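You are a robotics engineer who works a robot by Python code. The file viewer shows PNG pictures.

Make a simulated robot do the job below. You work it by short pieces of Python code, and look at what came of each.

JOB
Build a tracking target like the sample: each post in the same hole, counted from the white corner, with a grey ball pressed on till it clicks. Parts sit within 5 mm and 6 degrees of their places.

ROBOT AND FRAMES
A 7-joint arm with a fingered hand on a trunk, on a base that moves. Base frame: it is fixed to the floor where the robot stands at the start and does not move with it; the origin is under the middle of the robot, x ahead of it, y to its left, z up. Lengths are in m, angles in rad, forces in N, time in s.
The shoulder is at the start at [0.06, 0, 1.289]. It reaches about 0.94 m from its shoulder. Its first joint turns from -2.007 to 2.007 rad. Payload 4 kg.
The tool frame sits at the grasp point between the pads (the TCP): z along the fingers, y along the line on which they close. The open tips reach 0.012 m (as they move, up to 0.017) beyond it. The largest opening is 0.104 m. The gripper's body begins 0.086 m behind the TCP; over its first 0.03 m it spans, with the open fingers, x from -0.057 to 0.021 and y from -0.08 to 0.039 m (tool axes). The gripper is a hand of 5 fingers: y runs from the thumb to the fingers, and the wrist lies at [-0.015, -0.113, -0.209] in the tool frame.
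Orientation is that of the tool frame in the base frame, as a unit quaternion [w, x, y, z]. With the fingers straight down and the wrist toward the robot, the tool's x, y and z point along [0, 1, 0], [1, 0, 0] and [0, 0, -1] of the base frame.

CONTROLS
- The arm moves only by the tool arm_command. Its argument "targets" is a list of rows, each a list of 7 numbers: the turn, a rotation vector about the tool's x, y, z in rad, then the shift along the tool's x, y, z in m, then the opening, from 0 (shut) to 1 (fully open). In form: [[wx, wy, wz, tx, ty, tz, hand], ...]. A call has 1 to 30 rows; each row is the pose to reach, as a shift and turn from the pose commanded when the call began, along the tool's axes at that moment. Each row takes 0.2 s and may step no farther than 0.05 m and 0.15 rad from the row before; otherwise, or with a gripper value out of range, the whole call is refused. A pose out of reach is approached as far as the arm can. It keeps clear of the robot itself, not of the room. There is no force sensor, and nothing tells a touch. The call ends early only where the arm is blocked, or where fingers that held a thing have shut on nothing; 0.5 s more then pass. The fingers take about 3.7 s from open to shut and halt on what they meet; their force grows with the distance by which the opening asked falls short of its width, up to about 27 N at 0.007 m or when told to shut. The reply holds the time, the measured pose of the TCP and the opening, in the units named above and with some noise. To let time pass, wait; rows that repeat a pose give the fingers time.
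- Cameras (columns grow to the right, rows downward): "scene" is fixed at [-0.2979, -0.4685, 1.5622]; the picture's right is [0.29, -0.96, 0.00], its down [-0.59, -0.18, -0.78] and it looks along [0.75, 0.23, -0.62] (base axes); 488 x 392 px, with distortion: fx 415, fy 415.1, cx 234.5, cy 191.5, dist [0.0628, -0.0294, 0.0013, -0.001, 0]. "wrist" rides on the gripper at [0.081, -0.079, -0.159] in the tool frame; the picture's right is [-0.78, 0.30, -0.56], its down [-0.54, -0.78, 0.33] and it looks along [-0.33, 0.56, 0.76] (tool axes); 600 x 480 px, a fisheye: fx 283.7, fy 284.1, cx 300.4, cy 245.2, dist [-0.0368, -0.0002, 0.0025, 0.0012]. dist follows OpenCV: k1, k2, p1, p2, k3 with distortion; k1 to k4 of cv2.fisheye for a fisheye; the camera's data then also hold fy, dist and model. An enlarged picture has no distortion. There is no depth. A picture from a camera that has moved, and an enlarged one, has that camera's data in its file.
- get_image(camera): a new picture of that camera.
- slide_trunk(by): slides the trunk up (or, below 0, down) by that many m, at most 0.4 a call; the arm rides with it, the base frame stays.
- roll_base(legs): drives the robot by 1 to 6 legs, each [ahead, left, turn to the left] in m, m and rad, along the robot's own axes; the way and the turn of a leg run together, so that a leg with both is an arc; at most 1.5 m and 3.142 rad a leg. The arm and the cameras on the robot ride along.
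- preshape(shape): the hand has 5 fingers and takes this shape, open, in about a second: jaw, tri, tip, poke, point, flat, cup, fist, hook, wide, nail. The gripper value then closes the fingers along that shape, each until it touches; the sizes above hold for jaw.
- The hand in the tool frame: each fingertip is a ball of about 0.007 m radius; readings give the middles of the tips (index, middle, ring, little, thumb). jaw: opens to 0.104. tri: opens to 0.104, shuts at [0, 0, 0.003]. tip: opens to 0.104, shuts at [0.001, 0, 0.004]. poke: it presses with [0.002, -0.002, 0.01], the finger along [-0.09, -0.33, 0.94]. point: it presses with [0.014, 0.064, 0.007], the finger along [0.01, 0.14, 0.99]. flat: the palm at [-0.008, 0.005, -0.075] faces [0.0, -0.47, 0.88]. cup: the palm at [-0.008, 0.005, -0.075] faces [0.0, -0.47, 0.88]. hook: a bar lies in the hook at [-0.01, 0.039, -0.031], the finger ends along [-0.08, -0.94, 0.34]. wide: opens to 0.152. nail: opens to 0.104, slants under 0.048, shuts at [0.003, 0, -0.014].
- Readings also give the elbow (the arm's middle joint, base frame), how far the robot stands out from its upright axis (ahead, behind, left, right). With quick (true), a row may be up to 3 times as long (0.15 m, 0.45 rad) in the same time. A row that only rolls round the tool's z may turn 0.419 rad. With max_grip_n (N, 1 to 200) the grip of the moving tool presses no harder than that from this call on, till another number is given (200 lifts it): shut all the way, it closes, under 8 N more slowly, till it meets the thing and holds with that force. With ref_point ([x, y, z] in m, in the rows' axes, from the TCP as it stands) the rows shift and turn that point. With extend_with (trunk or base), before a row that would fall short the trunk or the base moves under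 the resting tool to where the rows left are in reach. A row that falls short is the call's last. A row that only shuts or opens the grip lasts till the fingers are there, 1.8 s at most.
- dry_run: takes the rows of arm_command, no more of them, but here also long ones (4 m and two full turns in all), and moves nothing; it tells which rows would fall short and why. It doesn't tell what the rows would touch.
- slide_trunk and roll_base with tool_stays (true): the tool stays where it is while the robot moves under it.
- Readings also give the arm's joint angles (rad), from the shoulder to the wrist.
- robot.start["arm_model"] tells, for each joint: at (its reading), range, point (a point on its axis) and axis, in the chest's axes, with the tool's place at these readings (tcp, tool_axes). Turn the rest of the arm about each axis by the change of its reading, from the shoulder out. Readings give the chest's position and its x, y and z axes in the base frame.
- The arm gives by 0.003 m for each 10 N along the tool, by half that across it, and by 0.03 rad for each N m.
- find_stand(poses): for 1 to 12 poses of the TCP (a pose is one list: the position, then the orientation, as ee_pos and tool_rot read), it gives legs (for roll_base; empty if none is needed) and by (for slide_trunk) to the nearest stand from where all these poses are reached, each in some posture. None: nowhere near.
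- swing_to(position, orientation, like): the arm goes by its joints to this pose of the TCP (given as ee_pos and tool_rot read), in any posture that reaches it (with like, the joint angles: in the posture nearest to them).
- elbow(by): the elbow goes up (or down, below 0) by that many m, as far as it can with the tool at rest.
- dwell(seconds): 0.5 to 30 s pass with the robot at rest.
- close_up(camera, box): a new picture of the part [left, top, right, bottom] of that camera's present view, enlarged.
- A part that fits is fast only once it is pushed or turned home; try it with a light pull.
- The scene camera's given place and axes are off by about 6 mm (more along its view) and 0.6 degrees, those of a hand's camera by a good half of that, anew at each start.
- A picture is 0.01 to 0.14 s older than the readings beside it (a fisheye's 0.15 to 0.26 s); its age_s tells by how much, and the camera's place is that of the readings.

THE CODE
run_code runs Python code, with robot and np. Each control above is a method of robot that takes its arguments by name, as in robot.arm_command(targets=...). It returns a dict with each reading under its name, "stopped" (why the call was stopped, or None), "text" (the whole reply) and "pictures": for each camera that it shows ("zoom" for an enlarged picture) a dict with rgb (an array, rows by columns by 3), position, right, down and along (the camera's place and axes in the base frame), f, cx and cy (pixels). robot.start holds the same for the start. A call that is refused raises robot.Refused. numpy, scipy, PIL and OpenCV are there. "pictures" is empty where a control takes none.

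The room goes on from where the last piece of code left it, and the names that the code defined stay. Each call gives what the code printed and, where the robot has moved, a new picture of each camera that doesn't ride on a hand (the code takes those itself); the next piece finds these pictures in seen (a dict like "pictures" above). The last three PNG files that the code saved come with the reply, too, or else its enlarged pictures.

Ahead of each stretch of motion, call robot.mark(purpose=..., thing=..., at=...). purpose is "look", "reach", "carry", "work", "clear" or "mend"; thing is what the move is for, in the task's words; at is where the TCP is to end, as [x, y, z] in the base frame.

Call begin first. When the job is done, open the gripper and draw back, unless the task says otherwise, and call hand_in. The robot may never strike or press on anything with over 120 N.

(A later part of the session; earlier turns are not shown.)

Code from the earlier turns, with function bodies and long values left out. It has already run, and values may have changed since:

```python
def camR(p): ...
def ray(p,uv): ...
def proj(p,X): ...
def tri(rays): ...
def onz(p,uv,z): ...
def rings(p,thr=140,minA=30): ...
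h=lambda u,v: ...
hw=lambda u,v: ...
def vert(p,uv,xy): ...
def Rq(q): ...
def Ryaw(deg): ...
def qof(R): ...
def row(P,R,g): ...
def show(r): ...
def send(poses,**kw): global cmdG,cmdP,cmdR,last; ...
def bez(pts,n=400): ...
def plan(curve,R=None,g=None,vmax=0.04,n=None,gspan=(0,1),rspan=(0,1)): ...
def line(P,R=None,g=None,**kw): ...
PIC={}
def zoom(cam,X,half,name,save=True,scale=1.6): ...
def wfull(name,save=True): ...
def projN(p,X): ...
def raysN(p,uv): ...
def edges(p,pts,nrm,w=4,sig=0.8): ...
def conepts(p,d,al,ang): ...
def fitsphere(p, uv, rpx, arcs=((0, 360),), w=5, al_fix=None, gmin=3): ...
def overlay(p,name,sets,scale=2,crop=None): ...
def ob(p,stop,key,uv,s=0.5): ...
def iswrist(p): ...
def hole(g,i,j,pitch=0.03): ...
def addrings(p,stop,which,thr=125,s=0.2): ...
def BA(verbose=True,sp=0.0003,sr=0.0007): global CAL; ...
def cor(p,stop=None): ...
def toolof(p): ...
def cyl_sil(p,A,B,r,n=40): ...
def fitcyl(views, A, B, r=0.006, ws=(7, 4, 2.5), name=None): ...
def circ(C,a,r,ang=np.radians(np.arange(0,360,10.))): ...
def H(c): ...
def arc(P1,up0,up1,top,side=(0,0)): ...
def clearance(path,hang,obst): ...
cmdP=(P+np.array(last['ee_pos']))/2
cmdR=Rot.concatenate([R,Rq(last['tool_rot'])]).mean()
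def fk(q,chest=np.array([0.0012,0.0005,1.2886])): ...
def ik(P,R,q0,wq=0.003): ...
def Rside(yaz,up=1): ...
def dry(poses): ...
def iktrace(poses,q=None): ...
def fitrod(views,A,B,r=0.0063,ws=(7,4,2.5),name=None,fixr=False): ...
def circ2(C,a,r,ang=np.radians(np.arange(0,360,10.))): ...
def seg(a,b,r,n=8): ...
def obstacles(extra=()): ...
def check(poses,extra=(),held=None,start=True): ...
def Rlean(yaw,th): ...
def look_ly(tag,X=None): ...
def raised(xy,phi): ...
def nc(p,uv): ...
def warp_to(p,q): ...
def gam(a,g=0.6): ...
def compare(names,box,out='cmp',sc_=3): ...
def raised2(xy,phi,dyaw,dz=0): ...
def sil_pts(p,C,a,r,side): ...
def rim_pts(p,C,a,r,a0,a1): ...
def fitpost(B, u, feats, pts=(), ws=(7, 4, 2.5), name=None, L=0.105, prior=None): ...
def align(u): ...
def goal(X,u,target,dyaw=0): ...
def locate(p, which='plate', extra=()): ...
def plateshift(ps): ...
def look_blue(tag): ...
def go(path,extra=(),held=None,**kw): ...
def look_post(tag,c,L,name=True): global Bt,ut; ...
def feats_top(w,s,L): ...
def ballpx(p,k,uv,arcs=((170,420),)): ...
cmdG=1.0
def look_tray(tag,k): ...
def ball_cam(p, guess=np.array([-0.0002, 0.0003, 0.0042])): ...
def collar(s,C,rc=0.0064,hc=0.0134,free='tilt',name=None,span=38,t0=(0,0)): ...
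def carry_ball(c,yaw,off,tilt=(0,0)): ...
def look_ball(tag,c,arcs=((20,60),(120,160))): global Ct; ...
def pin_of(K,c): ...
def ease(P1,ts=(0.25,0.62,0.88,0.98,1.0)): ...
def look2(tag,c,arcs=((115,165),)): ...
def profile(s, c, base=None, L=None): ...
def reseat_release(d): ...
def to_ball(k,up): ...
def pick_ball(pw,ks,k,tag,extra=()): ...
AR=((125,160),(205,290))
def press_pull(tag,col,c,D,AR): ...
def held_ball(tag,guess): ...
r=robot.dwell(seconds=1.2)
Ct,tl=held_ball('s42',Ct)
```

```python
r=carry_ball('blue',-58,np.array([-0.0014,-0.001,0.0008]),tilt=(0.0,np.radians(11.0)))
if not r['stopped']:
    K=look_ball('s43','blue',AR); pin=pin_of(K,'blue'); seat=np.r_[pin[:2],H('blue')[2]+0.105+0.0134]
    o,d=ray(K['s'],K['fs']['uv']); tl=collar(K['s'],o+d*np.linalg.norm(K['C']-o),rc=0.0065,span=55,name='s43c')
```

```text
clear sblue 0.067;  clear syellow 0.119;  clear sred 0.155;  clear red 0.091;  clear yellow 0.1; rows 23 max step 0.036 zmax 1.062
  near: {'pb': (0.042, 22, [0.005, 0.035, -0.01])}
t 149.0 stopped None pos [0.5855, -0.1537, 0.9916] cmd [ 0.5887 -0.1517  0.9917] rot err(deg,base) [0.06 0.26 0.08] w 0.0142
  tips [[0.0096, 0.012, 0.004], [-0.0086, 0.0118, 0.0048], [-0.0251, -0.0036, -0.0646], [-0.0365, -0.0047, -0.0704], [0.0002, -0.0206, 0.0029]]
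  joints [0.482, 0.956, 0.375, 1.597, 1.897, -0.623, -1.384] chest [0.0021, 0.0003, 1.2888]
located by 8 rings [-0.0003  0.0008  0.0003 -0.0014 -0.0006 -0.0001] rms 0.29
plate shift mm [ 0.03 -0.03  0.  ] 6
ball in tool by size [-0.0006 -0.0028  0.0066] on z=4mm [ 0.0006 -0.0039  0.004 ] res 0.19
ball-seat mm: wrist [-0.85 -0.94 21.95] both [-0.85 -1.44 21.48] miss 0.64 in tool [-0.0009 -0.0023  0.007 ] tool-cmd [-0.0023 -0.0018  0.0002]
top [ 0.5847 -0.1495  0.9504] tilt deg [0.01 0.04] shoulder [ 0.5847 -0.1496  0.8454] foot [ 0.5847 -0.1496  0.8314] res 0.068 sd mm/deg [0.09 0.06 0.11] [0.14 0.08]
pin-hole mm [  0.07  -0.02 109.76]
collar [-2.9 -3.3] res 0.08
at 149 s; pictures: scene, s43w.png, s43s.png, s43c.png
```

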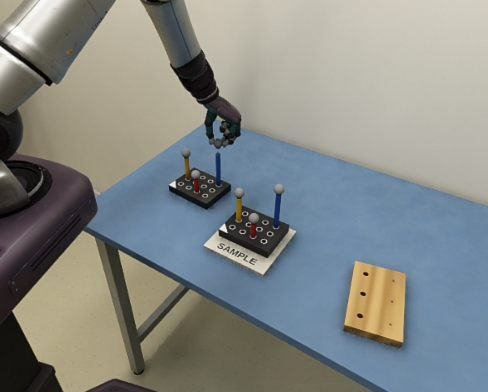

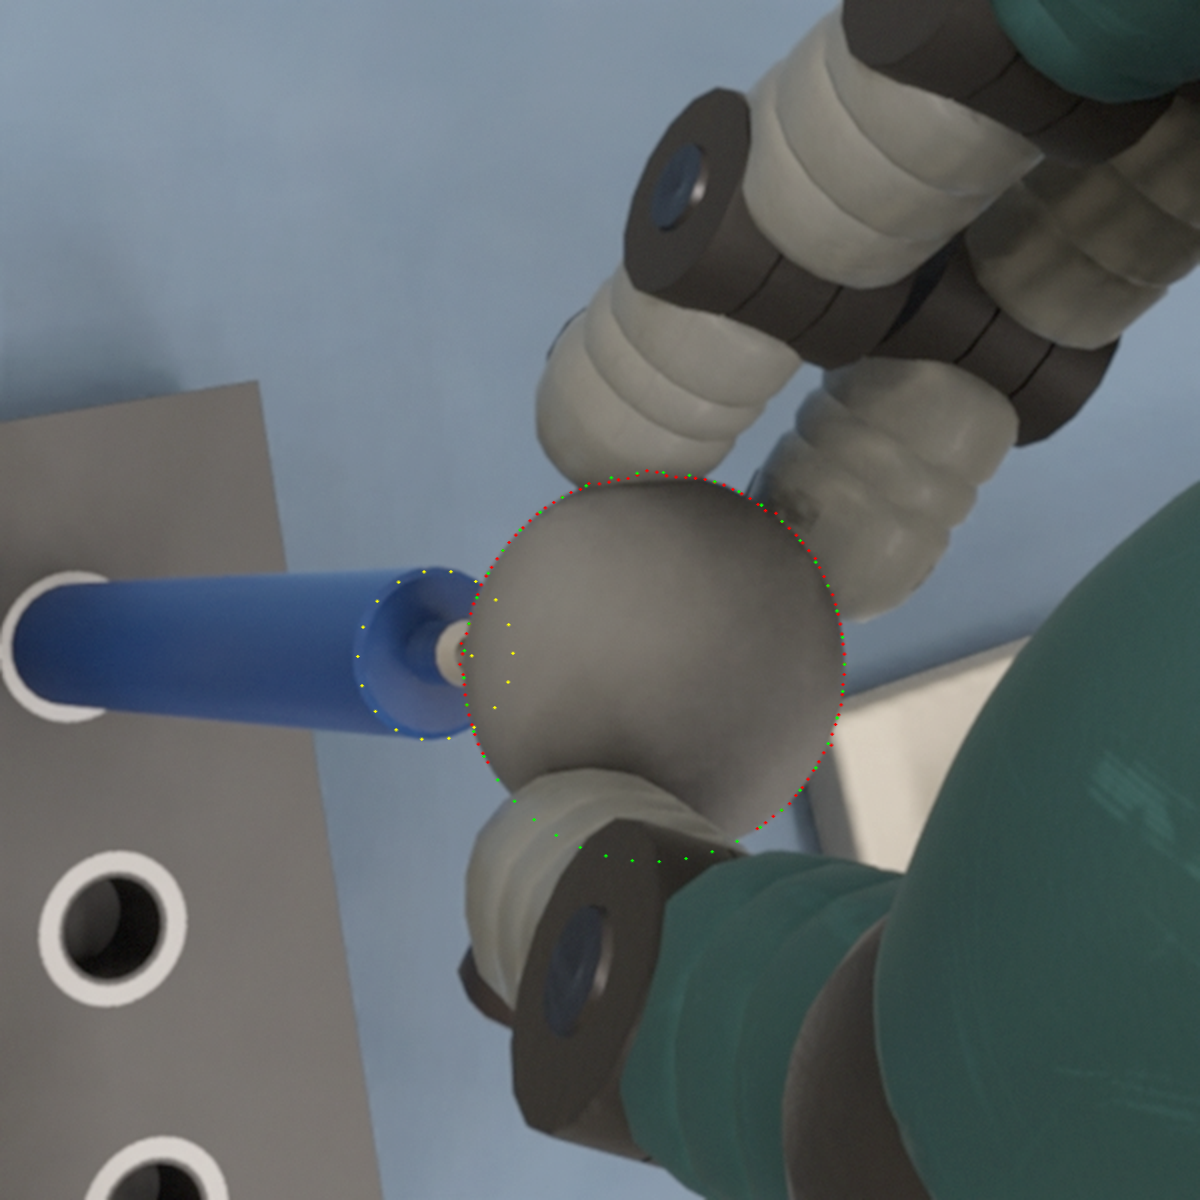

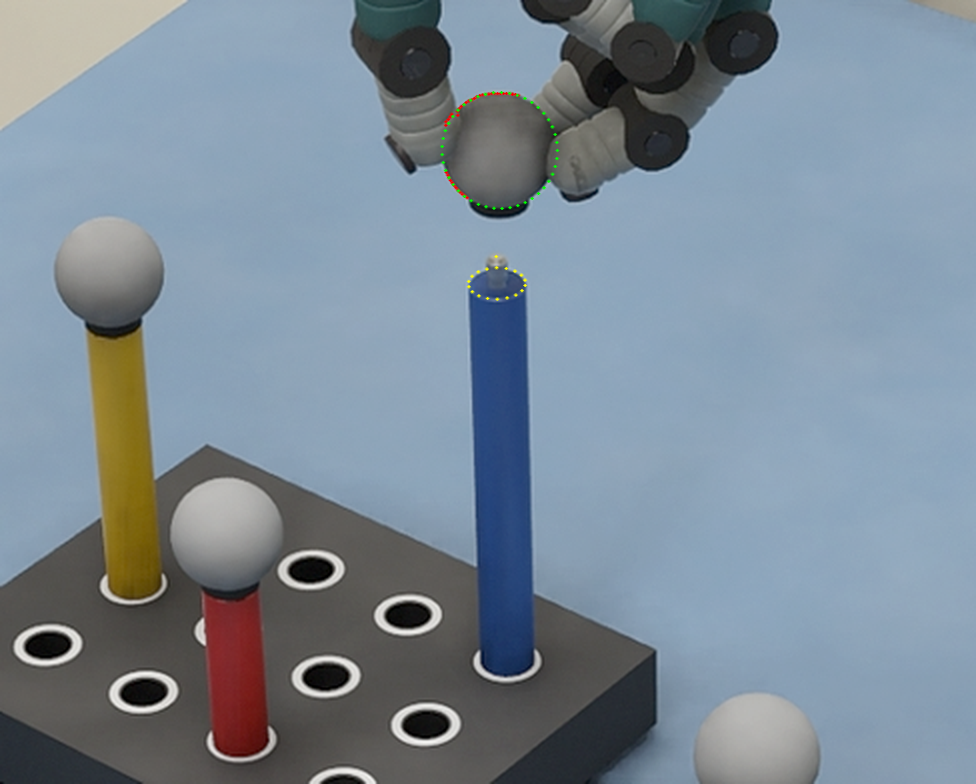

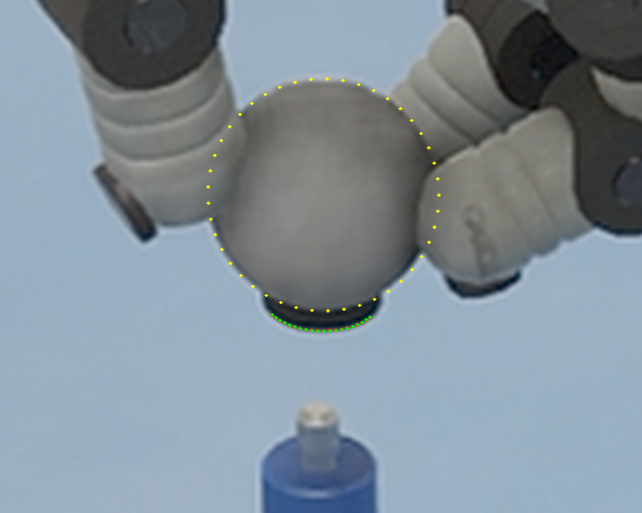

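```python
p=zoom('scene',K['C']-[0,0,0.012],14,'s43z',save=False); s=cor(p); D=np.linalg.norm(K['C']-s['position'])
for fixed in (None,np.arcsin(0.01248/D)):
    fs=fitsphere(s,projN(s,K['C'])[0],0.0125*s['f']/D,((38,56),(122,155),(235,300)),w=5,al_fix=fixed); o,d=ray(s,fs['uv']); print(np.sin(fs['al'])*D,fs['res'],(o+d*D-seat)*1000)
    tl=collar(s,o+d*D,rc=0.0065,span=65); tl=collar(s,o+d*D,rc=0.0065,span=65,name='s43c',t0=tl)
```

```text
0.01244368297234304 0.09690598351967247 [-0.7916 -1.7003 21.5216]
collar [ 0.1 -1.3] res 0.09
collar [ 0.1 -1.3] res 0.09
0.01248 0.2069316515908348 [-0.79   -1.7153 21.5158]
collar [-0.  -1.4] res 0.1
collar [ 0.  -1.4] res 0.09
at 149 s; pictures: s43c.png
```

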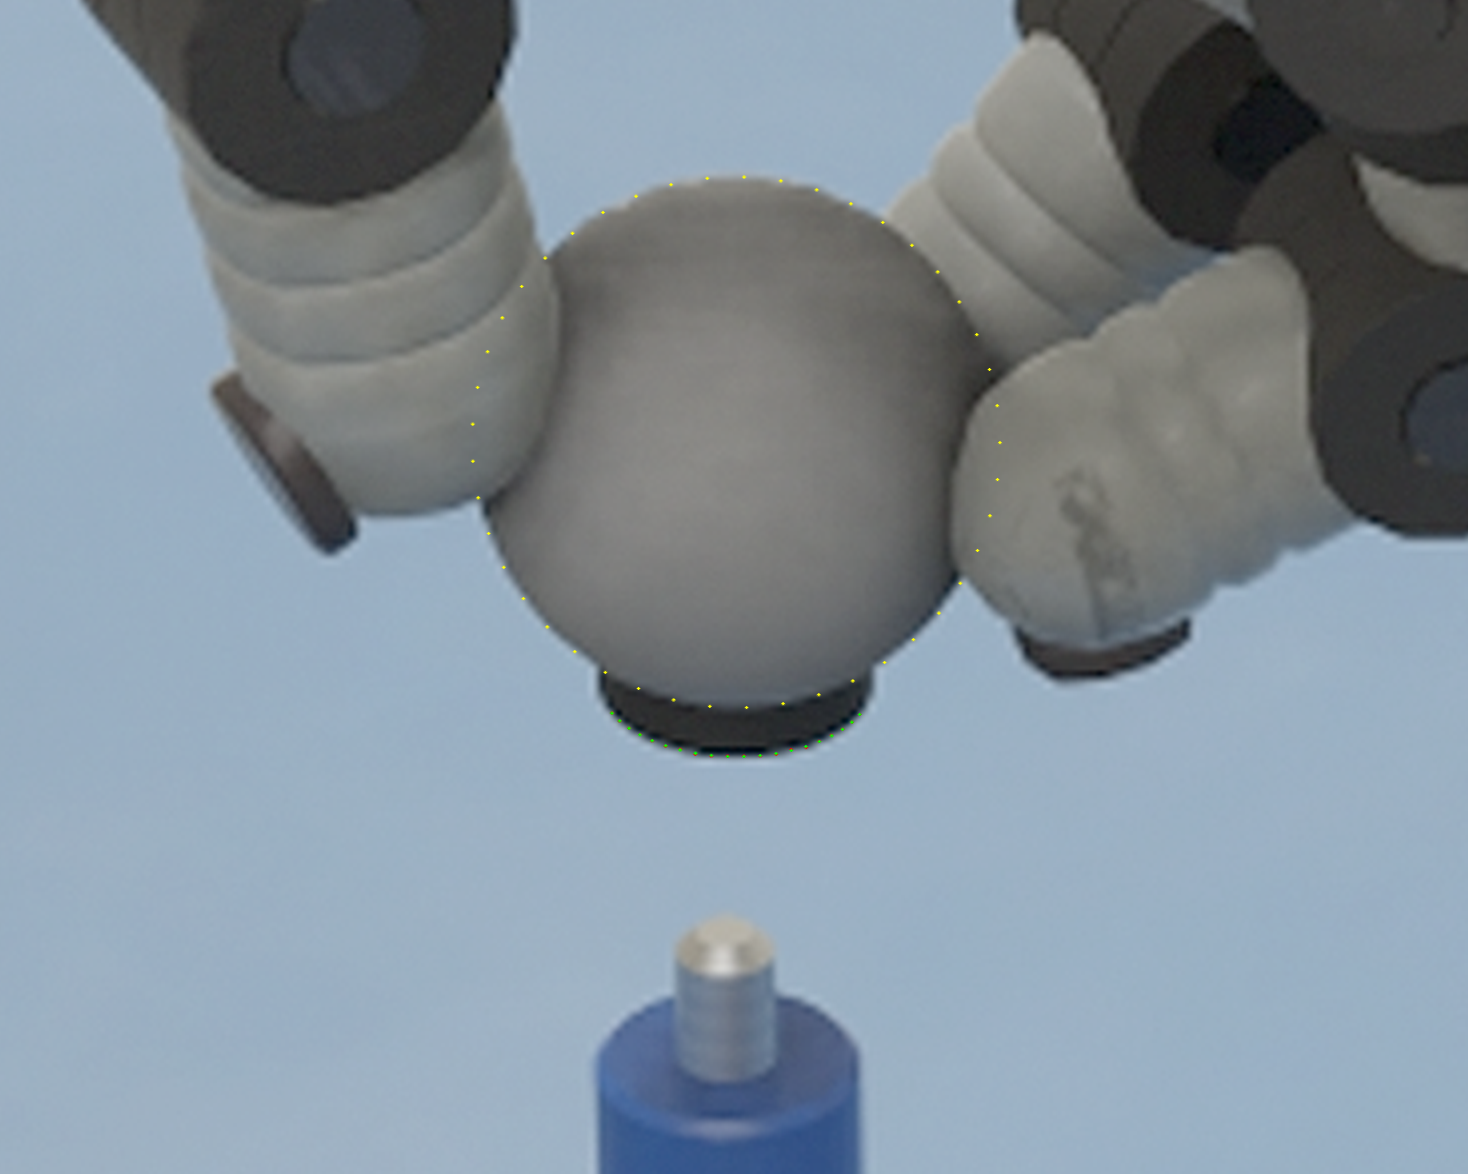

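```python
AR=((38,56),(122,155),(235,300)); mouth=np.array([0,0.0003,0])
r=send(ease(cmdP+[0.0006,0.0012,-0.0133]))
K=look2('s44','blue',AR); e=K['C']+mouth-seat; print('mouth-pin',e*1000)
if np.linalg.norm(e[:2])<0.0017:
    P0=cmdP.copy(); c=np.r_[-0.6*e[:2],0]; D=e[2]-0.0037
    robot.mark(purpose='work',thing='grey ball',at=(P0+c-[0,0,D+0.007]).tolist())
    r=send([(P0+c-[0,0,D*t],cmdR,0) for t in (0.09,0.26,0.52,0.78,0.95,1)])
    K=look2('s45','blue',AR)
```

```text
t 150.2 stopped None pos [0.5873, -0.1504, 0.9786] cmd [ 0.5893 -0.1505  0.9784] rot err(deg,base) [0.06 0.26 0.08] w 0.0142
  tips [[0.0096, 0.012, 0.004], [-0.0086, 0.0118, 0.0048], [-0.0251, -0.0036, -0.0646], [-0.0365, -0.0047, -0.0704], [0.0002, -0.0206, 0.0029]]
  joints [0.463, 0.986, 0.36, 1.585, 1.874, -0.613, -1.351] chest [0.0022, 0.0004, 1.2888]
located by 8 rings [-0.0004  0.      0.0004 -0.0003  0.0004 -0.0008] rms 0.27
plate shift mm [ 0.03 -0.03  0.  ] 6
ball in tool by size [-0.0006 -0.0027  0.0068] on z=4mm [ 0.0007 -0.0039  0.004 ] res 0.21
ball-seat mm: wrist [0.72 1.13 8.99] both [0.56 1.1  8.58] miss 0.3 in tool [-0.0007 -0.0027  0.0072] tool-cmd [-0.0014 -0.0009  0.0007]
to pin [0.65 1.15 8.99] [0.48 1.12 8.58]
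mouth-pin [0.4849 1.4235 8.5836]
t 151.8 stopped None pos [0.5883, -0.153, 0.9739] cmd [ 0.589  -0.1514  0.9735] rot err(deg,base) [0.06 0.26 0.08] w 0.0142
  tips [[0.0096, 0.012, 0.004], [-0.0086, 0.0118, 0.0048], [-0.0251, -0.0036, -0.0646], [-0.0365, -0.0047, -0.0704], [0.0002, -0.0206, 0.0029]]
  joints [0.461, 0.998, 0.354, 1.576, 1.866, -0.607, -1.347] chest [0.0022, 0.0003, 1.2888]
located by 8 rings [-0.0017  0.0002 -0.0008 -0.0013  0.0001 -0.0011] rms 0.3
plate shift mm [ 0.03 -0.03  0.  ] 6
ball in tool by size [-0.0006 -0.0028  0.0067] on z=4mm [ 0.0007 -0.0039  0.004 ] res 0.22
ball-seat mm: wrist [0.67 0.49 3.42] both [0.78 0.27 3.46] miss 0.51 in tool [-0.0006 -0.0025  0.0066] tool-cmd [-0.0011 -0.0007 -0.    ]
to pin [0.6  0.52 3.42] [0.71 0.29 3.46]
at 152 s; pictures: scene, s45w.png, s45s.png, s45z.png
```

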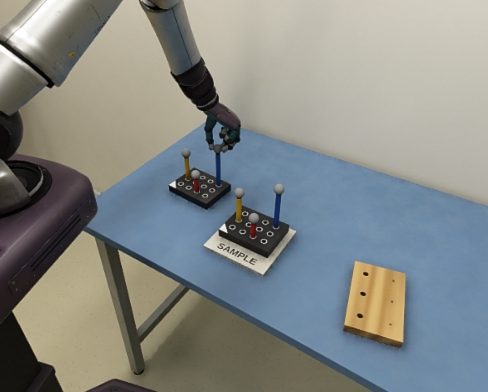

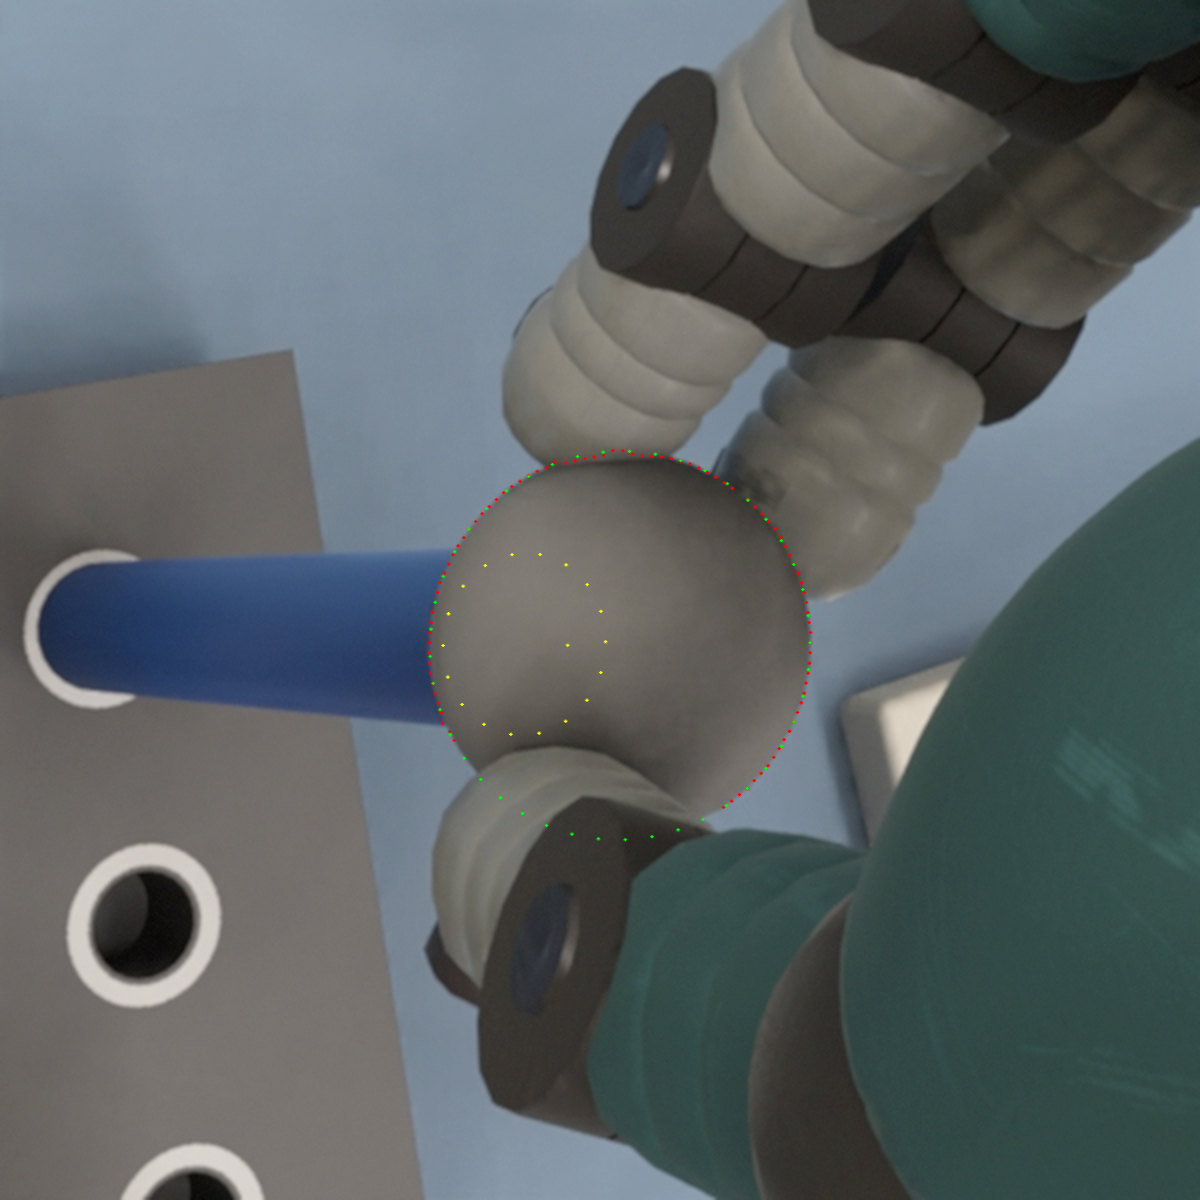

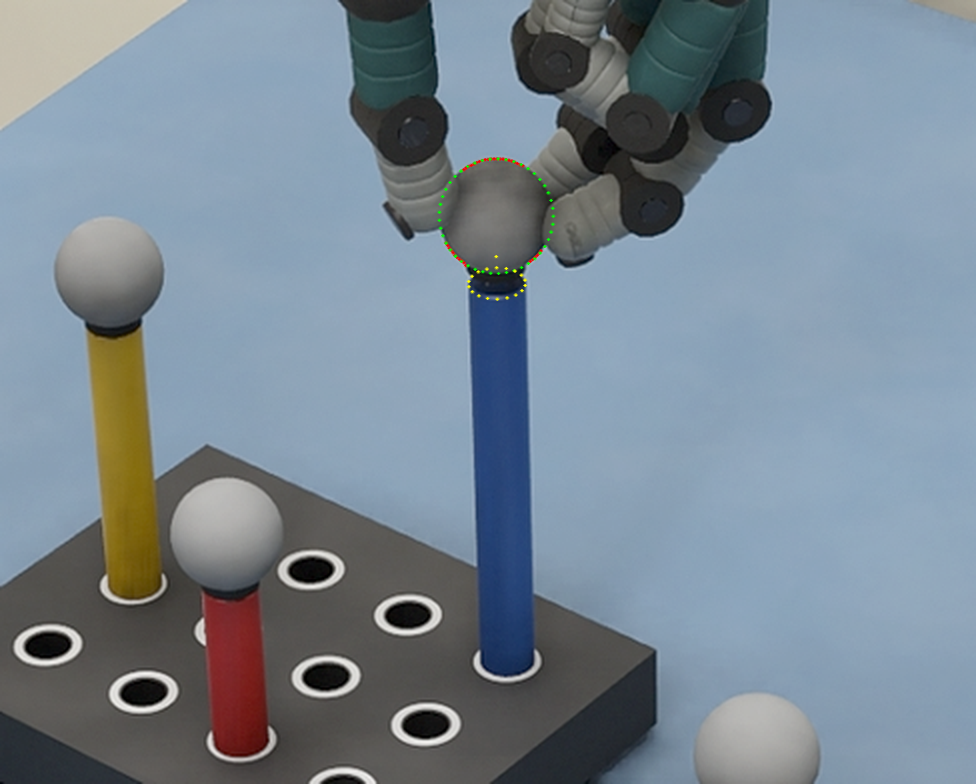

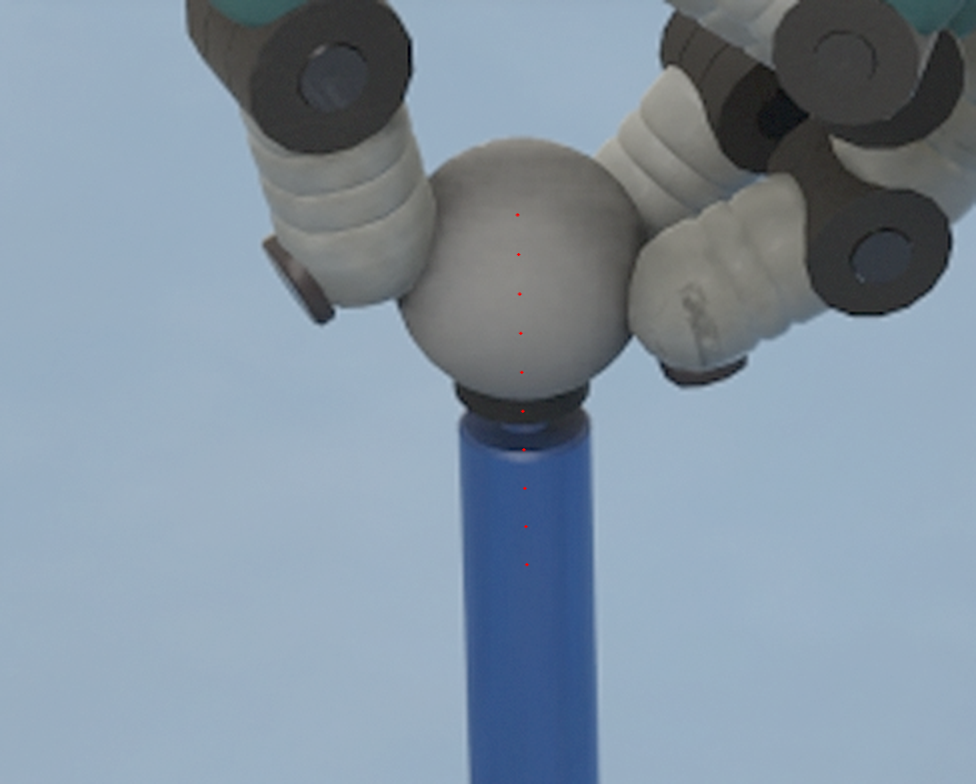

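```python
print(cmdP, cmdG, seat, AR)
print(profile(cor(PIC['s45s']),'blue'))
```

```text
[ 0.589  -0.1514  0.9735] 0 [ 0.5847 -0.1495  0.964 ] ((38, 56), (122, 155), (235, 300))
(np.float64(0.9), np.float64(105.9), np.float64(105.0))
at 152 s; pictures: none, as the robot has not moved
```

```python
K=press_pull('s46','blue',np.array([-0.0005,-0.0002,0]),0.010,AR); print(cmdP)
```

```text
t 153.7 stopped None pos [0.5886, -0.1533, 0.9687] cmd [ 0.5885 -0.1516  0.9635] rot err(deg,base) [-0.13  0.09  0.08] w 0.0116
  tips [[0.0093, 0.0106, 0.0039], [-0.01, 0.011, 0.0043], [-0.0252, -0.0058, -0.0664], [-0.0365, -0.0047, -0.0704], [-0.0004, -0.0193, 0.0024]]
  joints [0.457, 1.011, 0.347, 1.571, 1.852, -0.599, -1.333] chest [0.0005, 0.0005, 1.2869]
located by 8 rings [-0.0017  0.0004 -0.0009 -0.0021  0.0002 -0.0003] rms 0.31
plate shift mm [ 0.03 -0.03  0.  ] 6
ball in tool by size [-0.0008 -0.0027  0.0064] on z=4mm [ 0.0003 -0.0038  0.004 ] res 0.21
ball-seat mm: wrist [ 0.71 -0.79 -0.6 ] both [ 0.92 -0.84 -0.17] miss 0.47 in tool [-0.0007 -0.0027  0.006 ] tool-cmd [-0.0005 -0.0016  0.0057]
to pin [ 0.64 -0.77 -0.6 ] [ 0.85 -0.82 -0.17]
pressed (np.float64(0.9), np.float64(104.8), np.float64(103.9))
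t 155.0 stopped None pos [0.5867, -0.153, 0.972] cmd [ 0.5885 -0.1516  0.9727] rot err(deg,base) [-0.16  0.19  0.09] w 0.013
  tips [[0.01, 0.0114, 0.0042], [-0.008, 0.0113, 0.0048], [-0.0254, -0.0057, -0.0653], [-0.0366, -0.0052, -0.07], [0.0013, -0.0195, 0.0032]]
  joints [0.459, 0.997, 0.349, 1.587, 1.854, -0.6, -1.33] chest [0.0018, -0.0004, 1.2875]
located by 8 rings [-0.0004  0.0001  0.0001 -0.001   0.0006  0.0006] rms 0.26
plate shift mm [ 0.03 -0.03  0.  ] 6
ball in tool by size [-0.0002 -0.003   0.0075] on z=4mm [ 0.0015 -0.0045  0.004 ] res 0.18
ball-seat mm: wrist [-1.21  0.23  1.03] both [-1.05  0.29  1.44] miss 0.24 in tool [-0.     -0.0031  0.0071] tool-cmd [-0.0027 -0.0013 -0.0008]
to pin [-1.28  0.25  1.03] [-1.12  0.31  1.44]
pulled (np.float64(1.7), np.float64(105.3), np.float64(103.6))
[ 0.5885 -0.1516  0.9727]
at 155 s; pictures: scene, s46bw.png, s46bs.png, s46bz.png
```

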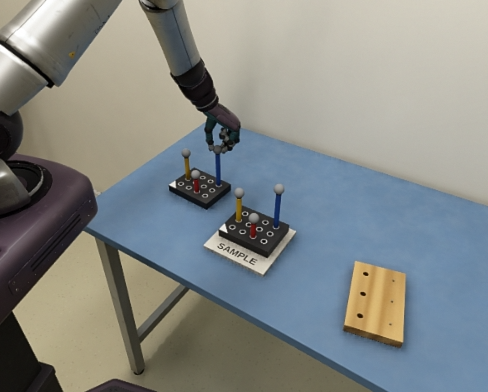

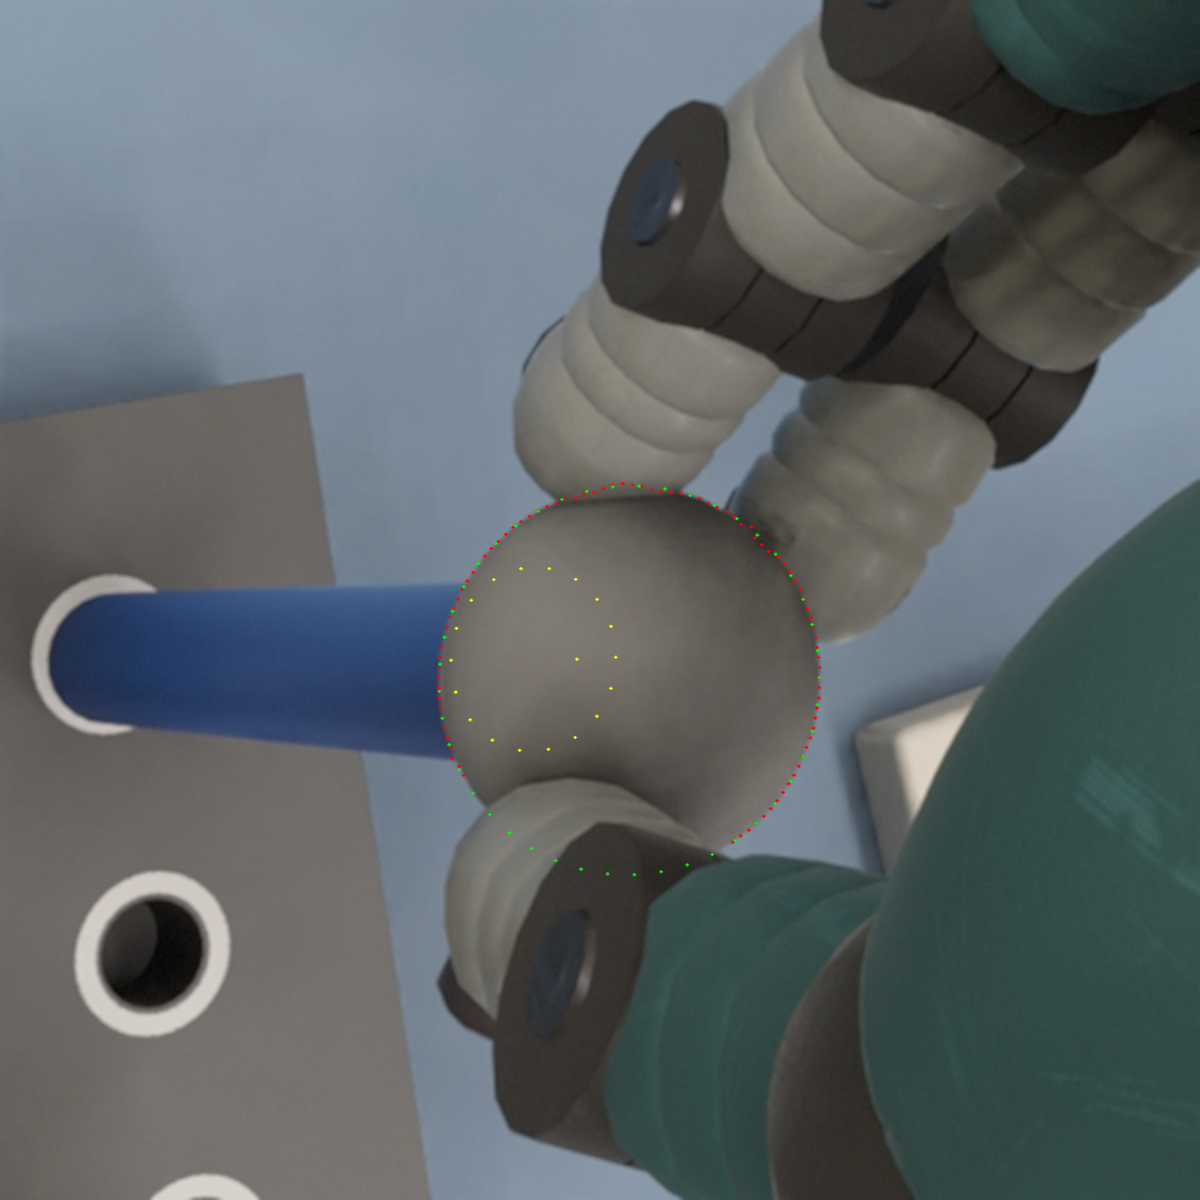

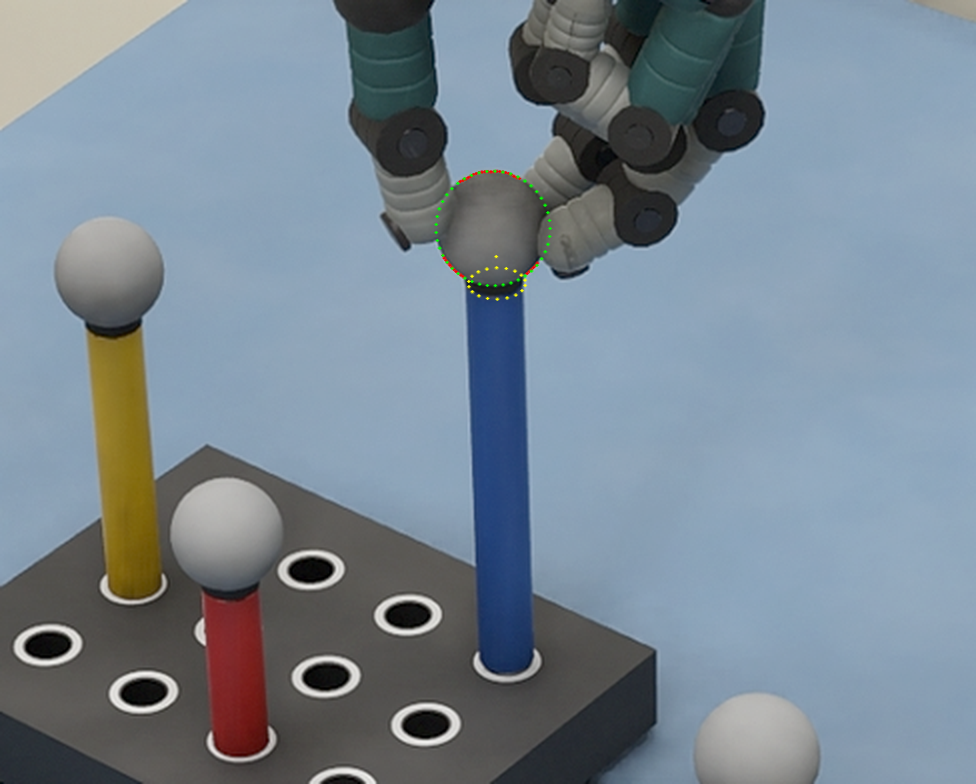

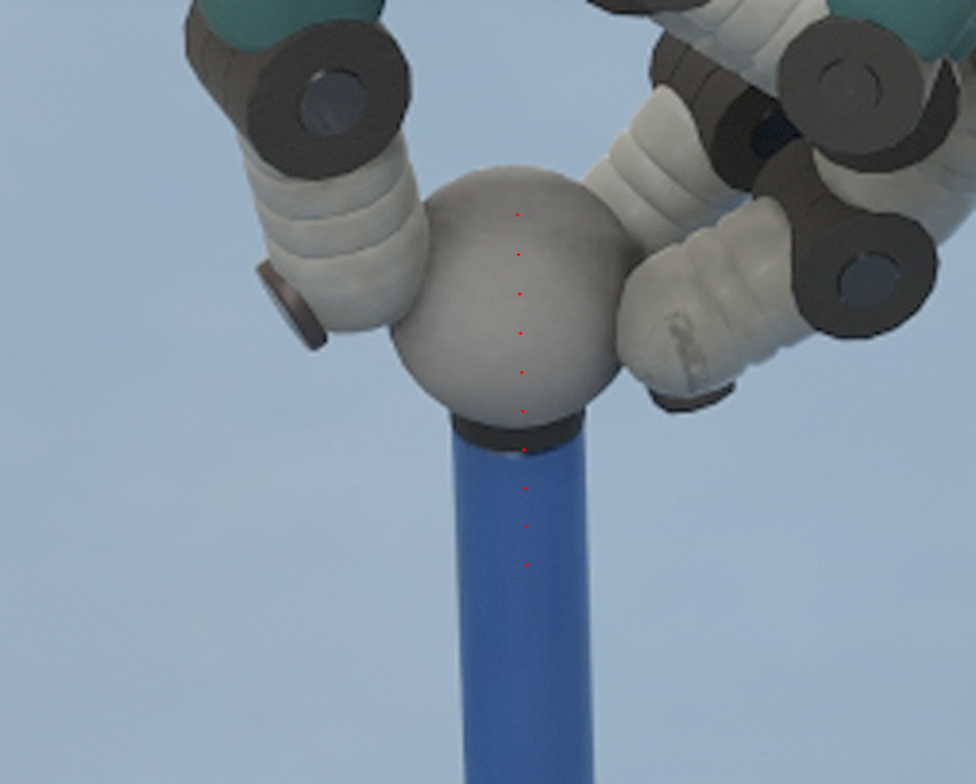

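```python
from PIL import Image
print([k for k in PIC.keys()][-24:])
a=np.array(Image.open('s46az.png').convert('RGB')); b=np.array(Image.open('s46bz.png').convert('RGB'))
p=zoom('scene',seat-[0,0,0.012],14,'s46cz',save=False); c=gam(p['rgb'])
cr=lambda im: np.array(Image.fromarray(np.asarray(im,dtype=np.uint8)[350:520,420:620]).resize((600,510),Image.BICUBIC))
top=np.hstack([cr(a),cr(b),cr(c)])
p2=zoom('scene',H('blue')+[0,0,0.06],40,'s46cs',save=False)
def foot(p):
    q=cor(p); u=projN(q,H('blue')[None])[0]; s=int(abs(q['f'])*0.014/np.linalg.norm(q['position']-H('blue')))
    im=q['rgb'][int(u[1])-int(s*0.85):int(u[1])+int(s*0.85),int(u[0])-s:int(u[0])+s]
    return np.array(Image.fromarray(np.asarray(gam(im),dtype=np.uint8)).resize((600,510),Image.BICUBIC))
bot=np.hstack([foot(PIC['s46as']),foot(PIC['s46bs']),foot(p2)])
Image.fromarray(np.vstack([top,bot])).save('cmp46.png')
print(profile(cor(p2),'blue'))
```

```text
['s41w', 's41s', 's42w', 's42s', 's43w', 's43s', 's43plate', 's43z', 's44w', 's44s', 's44plate', 's44z', 's45w', 's45s', 's45plate', 's45z', 's46aw', 's46as', 's46aplate', 's46az', 's46bw', 's46bs', 's46bplate', 's46bz']
(np.float64(1.8), np.float64(105.8), np.float64(104.0))
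at 155 s; pictures: cmp46.png
```

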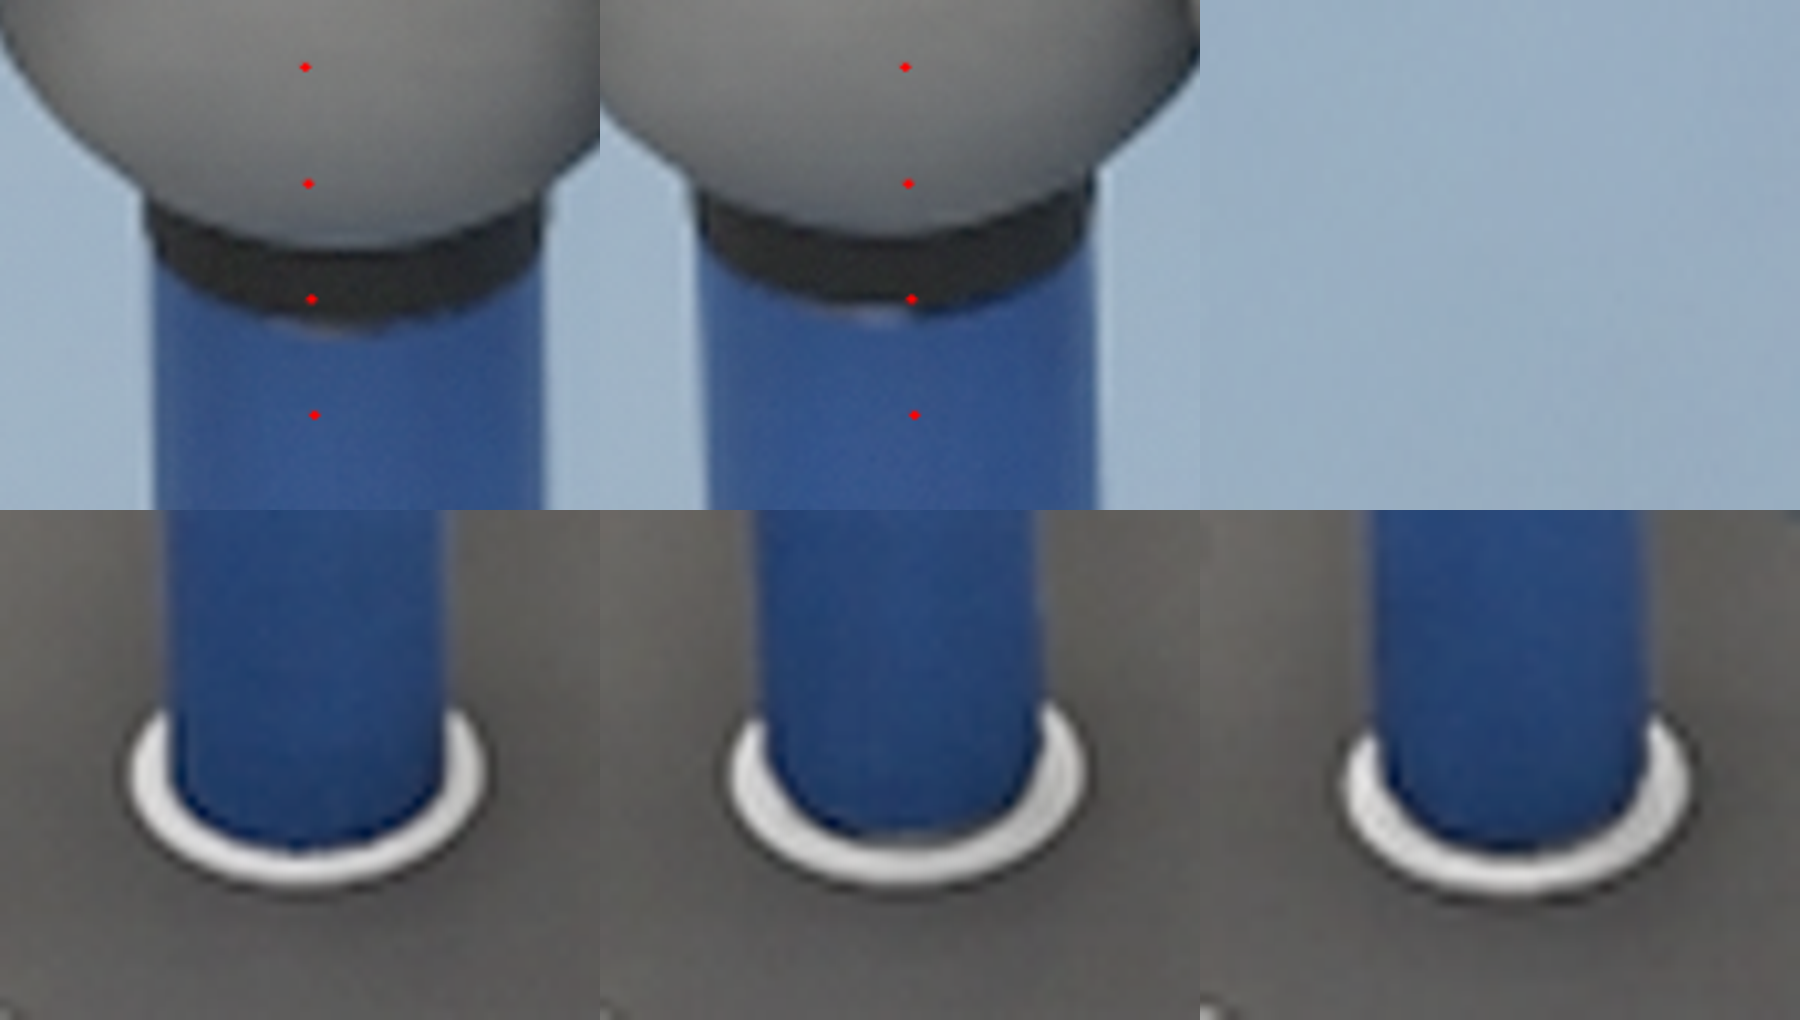

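```python
r=reseat_release(0.004)
p2=zoom('scene',H('blue')+[0,0,0.06],40,'s47s'); print(profile(cor(p2),'blue')); print(cmdP,cmdR)
```

```text
t 155.7 stopped None pos [0.5872, -0.1532, 0.9702] cmd [ 0.5885 -0.1516  0.9687] rot err(deg,base) [-0.16  0.19  0.09] w 0.0132
  tips [[0.01, 0.0114, 0.0042], [-0.0081, 0.0118, 0.0038], [-0.0254, -0.0057, -0.0653], [-0.0366, -0.0052, -0.07], [0.0013, -0.0195, 0.0032]]
  joints [0.459, 1.004, 0.349, 1.58, 1.852, -0.6, -1.33] chest [0.0017, -0.0003, 1.2876]
t 157.5 stopped None pos [0.5862, -0.1525, 0.9706] cmd [ 0.5885 -0.1516  0.9697] rot err(deg,base) [-0.16  0.19  0.09] w 0.0405
  tips [[0.009, 0.0286, 0.0045], [-0.0075, 0.0279, 0.0032], [-0.025, -0.0083, -0.0555], [-0.0357, -0.0082, -0.0632], [-0.0002, -0.0293, 0.0026]]
  joints [0.457, 1.002, 0.349, 1.583, 1.852, -0.6, -1.328] chest [0.0018, -0.0004, 1.2875]
(np.float64(1.3), np.float64(104.5), np.float64(103.2))
[ 0.5885 -0.1516  0.9697] Rotation.from_matrix(array([[ 0.8484,  0.521 , -0.0943],
                            [ 0.5294, -0.8325,  0.1633],
                            [ 0.0066, -0.1884, -0.9821]]))
at 158 s; pictures: scene, s47s.png
```

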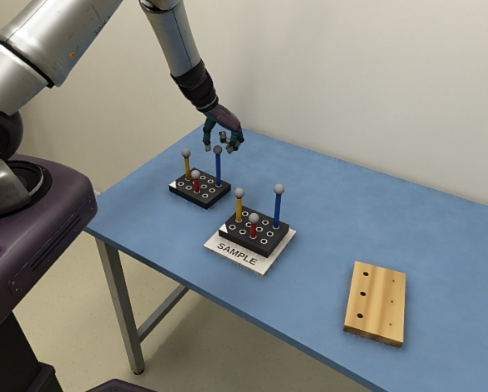

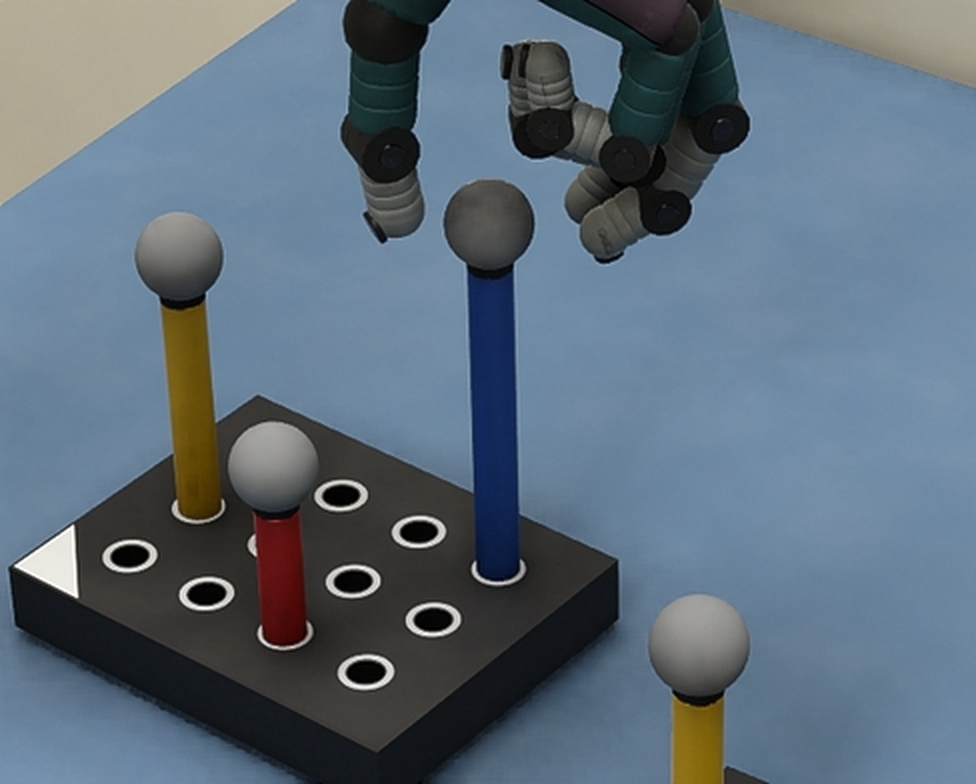

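```python
K=look2('s48','blue',((0,65),(115,360)))
print(profile(cor(PIC['s48s']),'blue'))
Image.fromarray(np.hstack([foot(PIC['s46as']),foot(PIC['s46bs']),foot(PIC['s48s'])])).save('cmp48.png')
```

```text
located by 8 rings [-0.0007  0.0005  0.0007 -0.0012 -0.0001 -0.0014] rms 0.3
plate shift mm [ 0.03 -0.03  0.  ] 6
ball in tool by size [-0.0002 -0.0023  0.0073] on z=4mm [ 0.0013 -0.0037  0.004 ] res 0.13
ball-seat mm: wrist [ 0.2   0.12 -0.69] both [ 0.36  0.23 -0.21] miss 0.19 in tool [-0.     -0.0024  0.0069] tool-cmd [-0.0016 -0.0007  0.0004]
to pin [ 0.13  0.14 -0.69] [ 0.29  0.25 -0.21]
(np.float64(1.0), np.float64(104.6), np.float64(103.6))
at 158 s; pictures: s48s.png, s48z.png, cmp48.png
```

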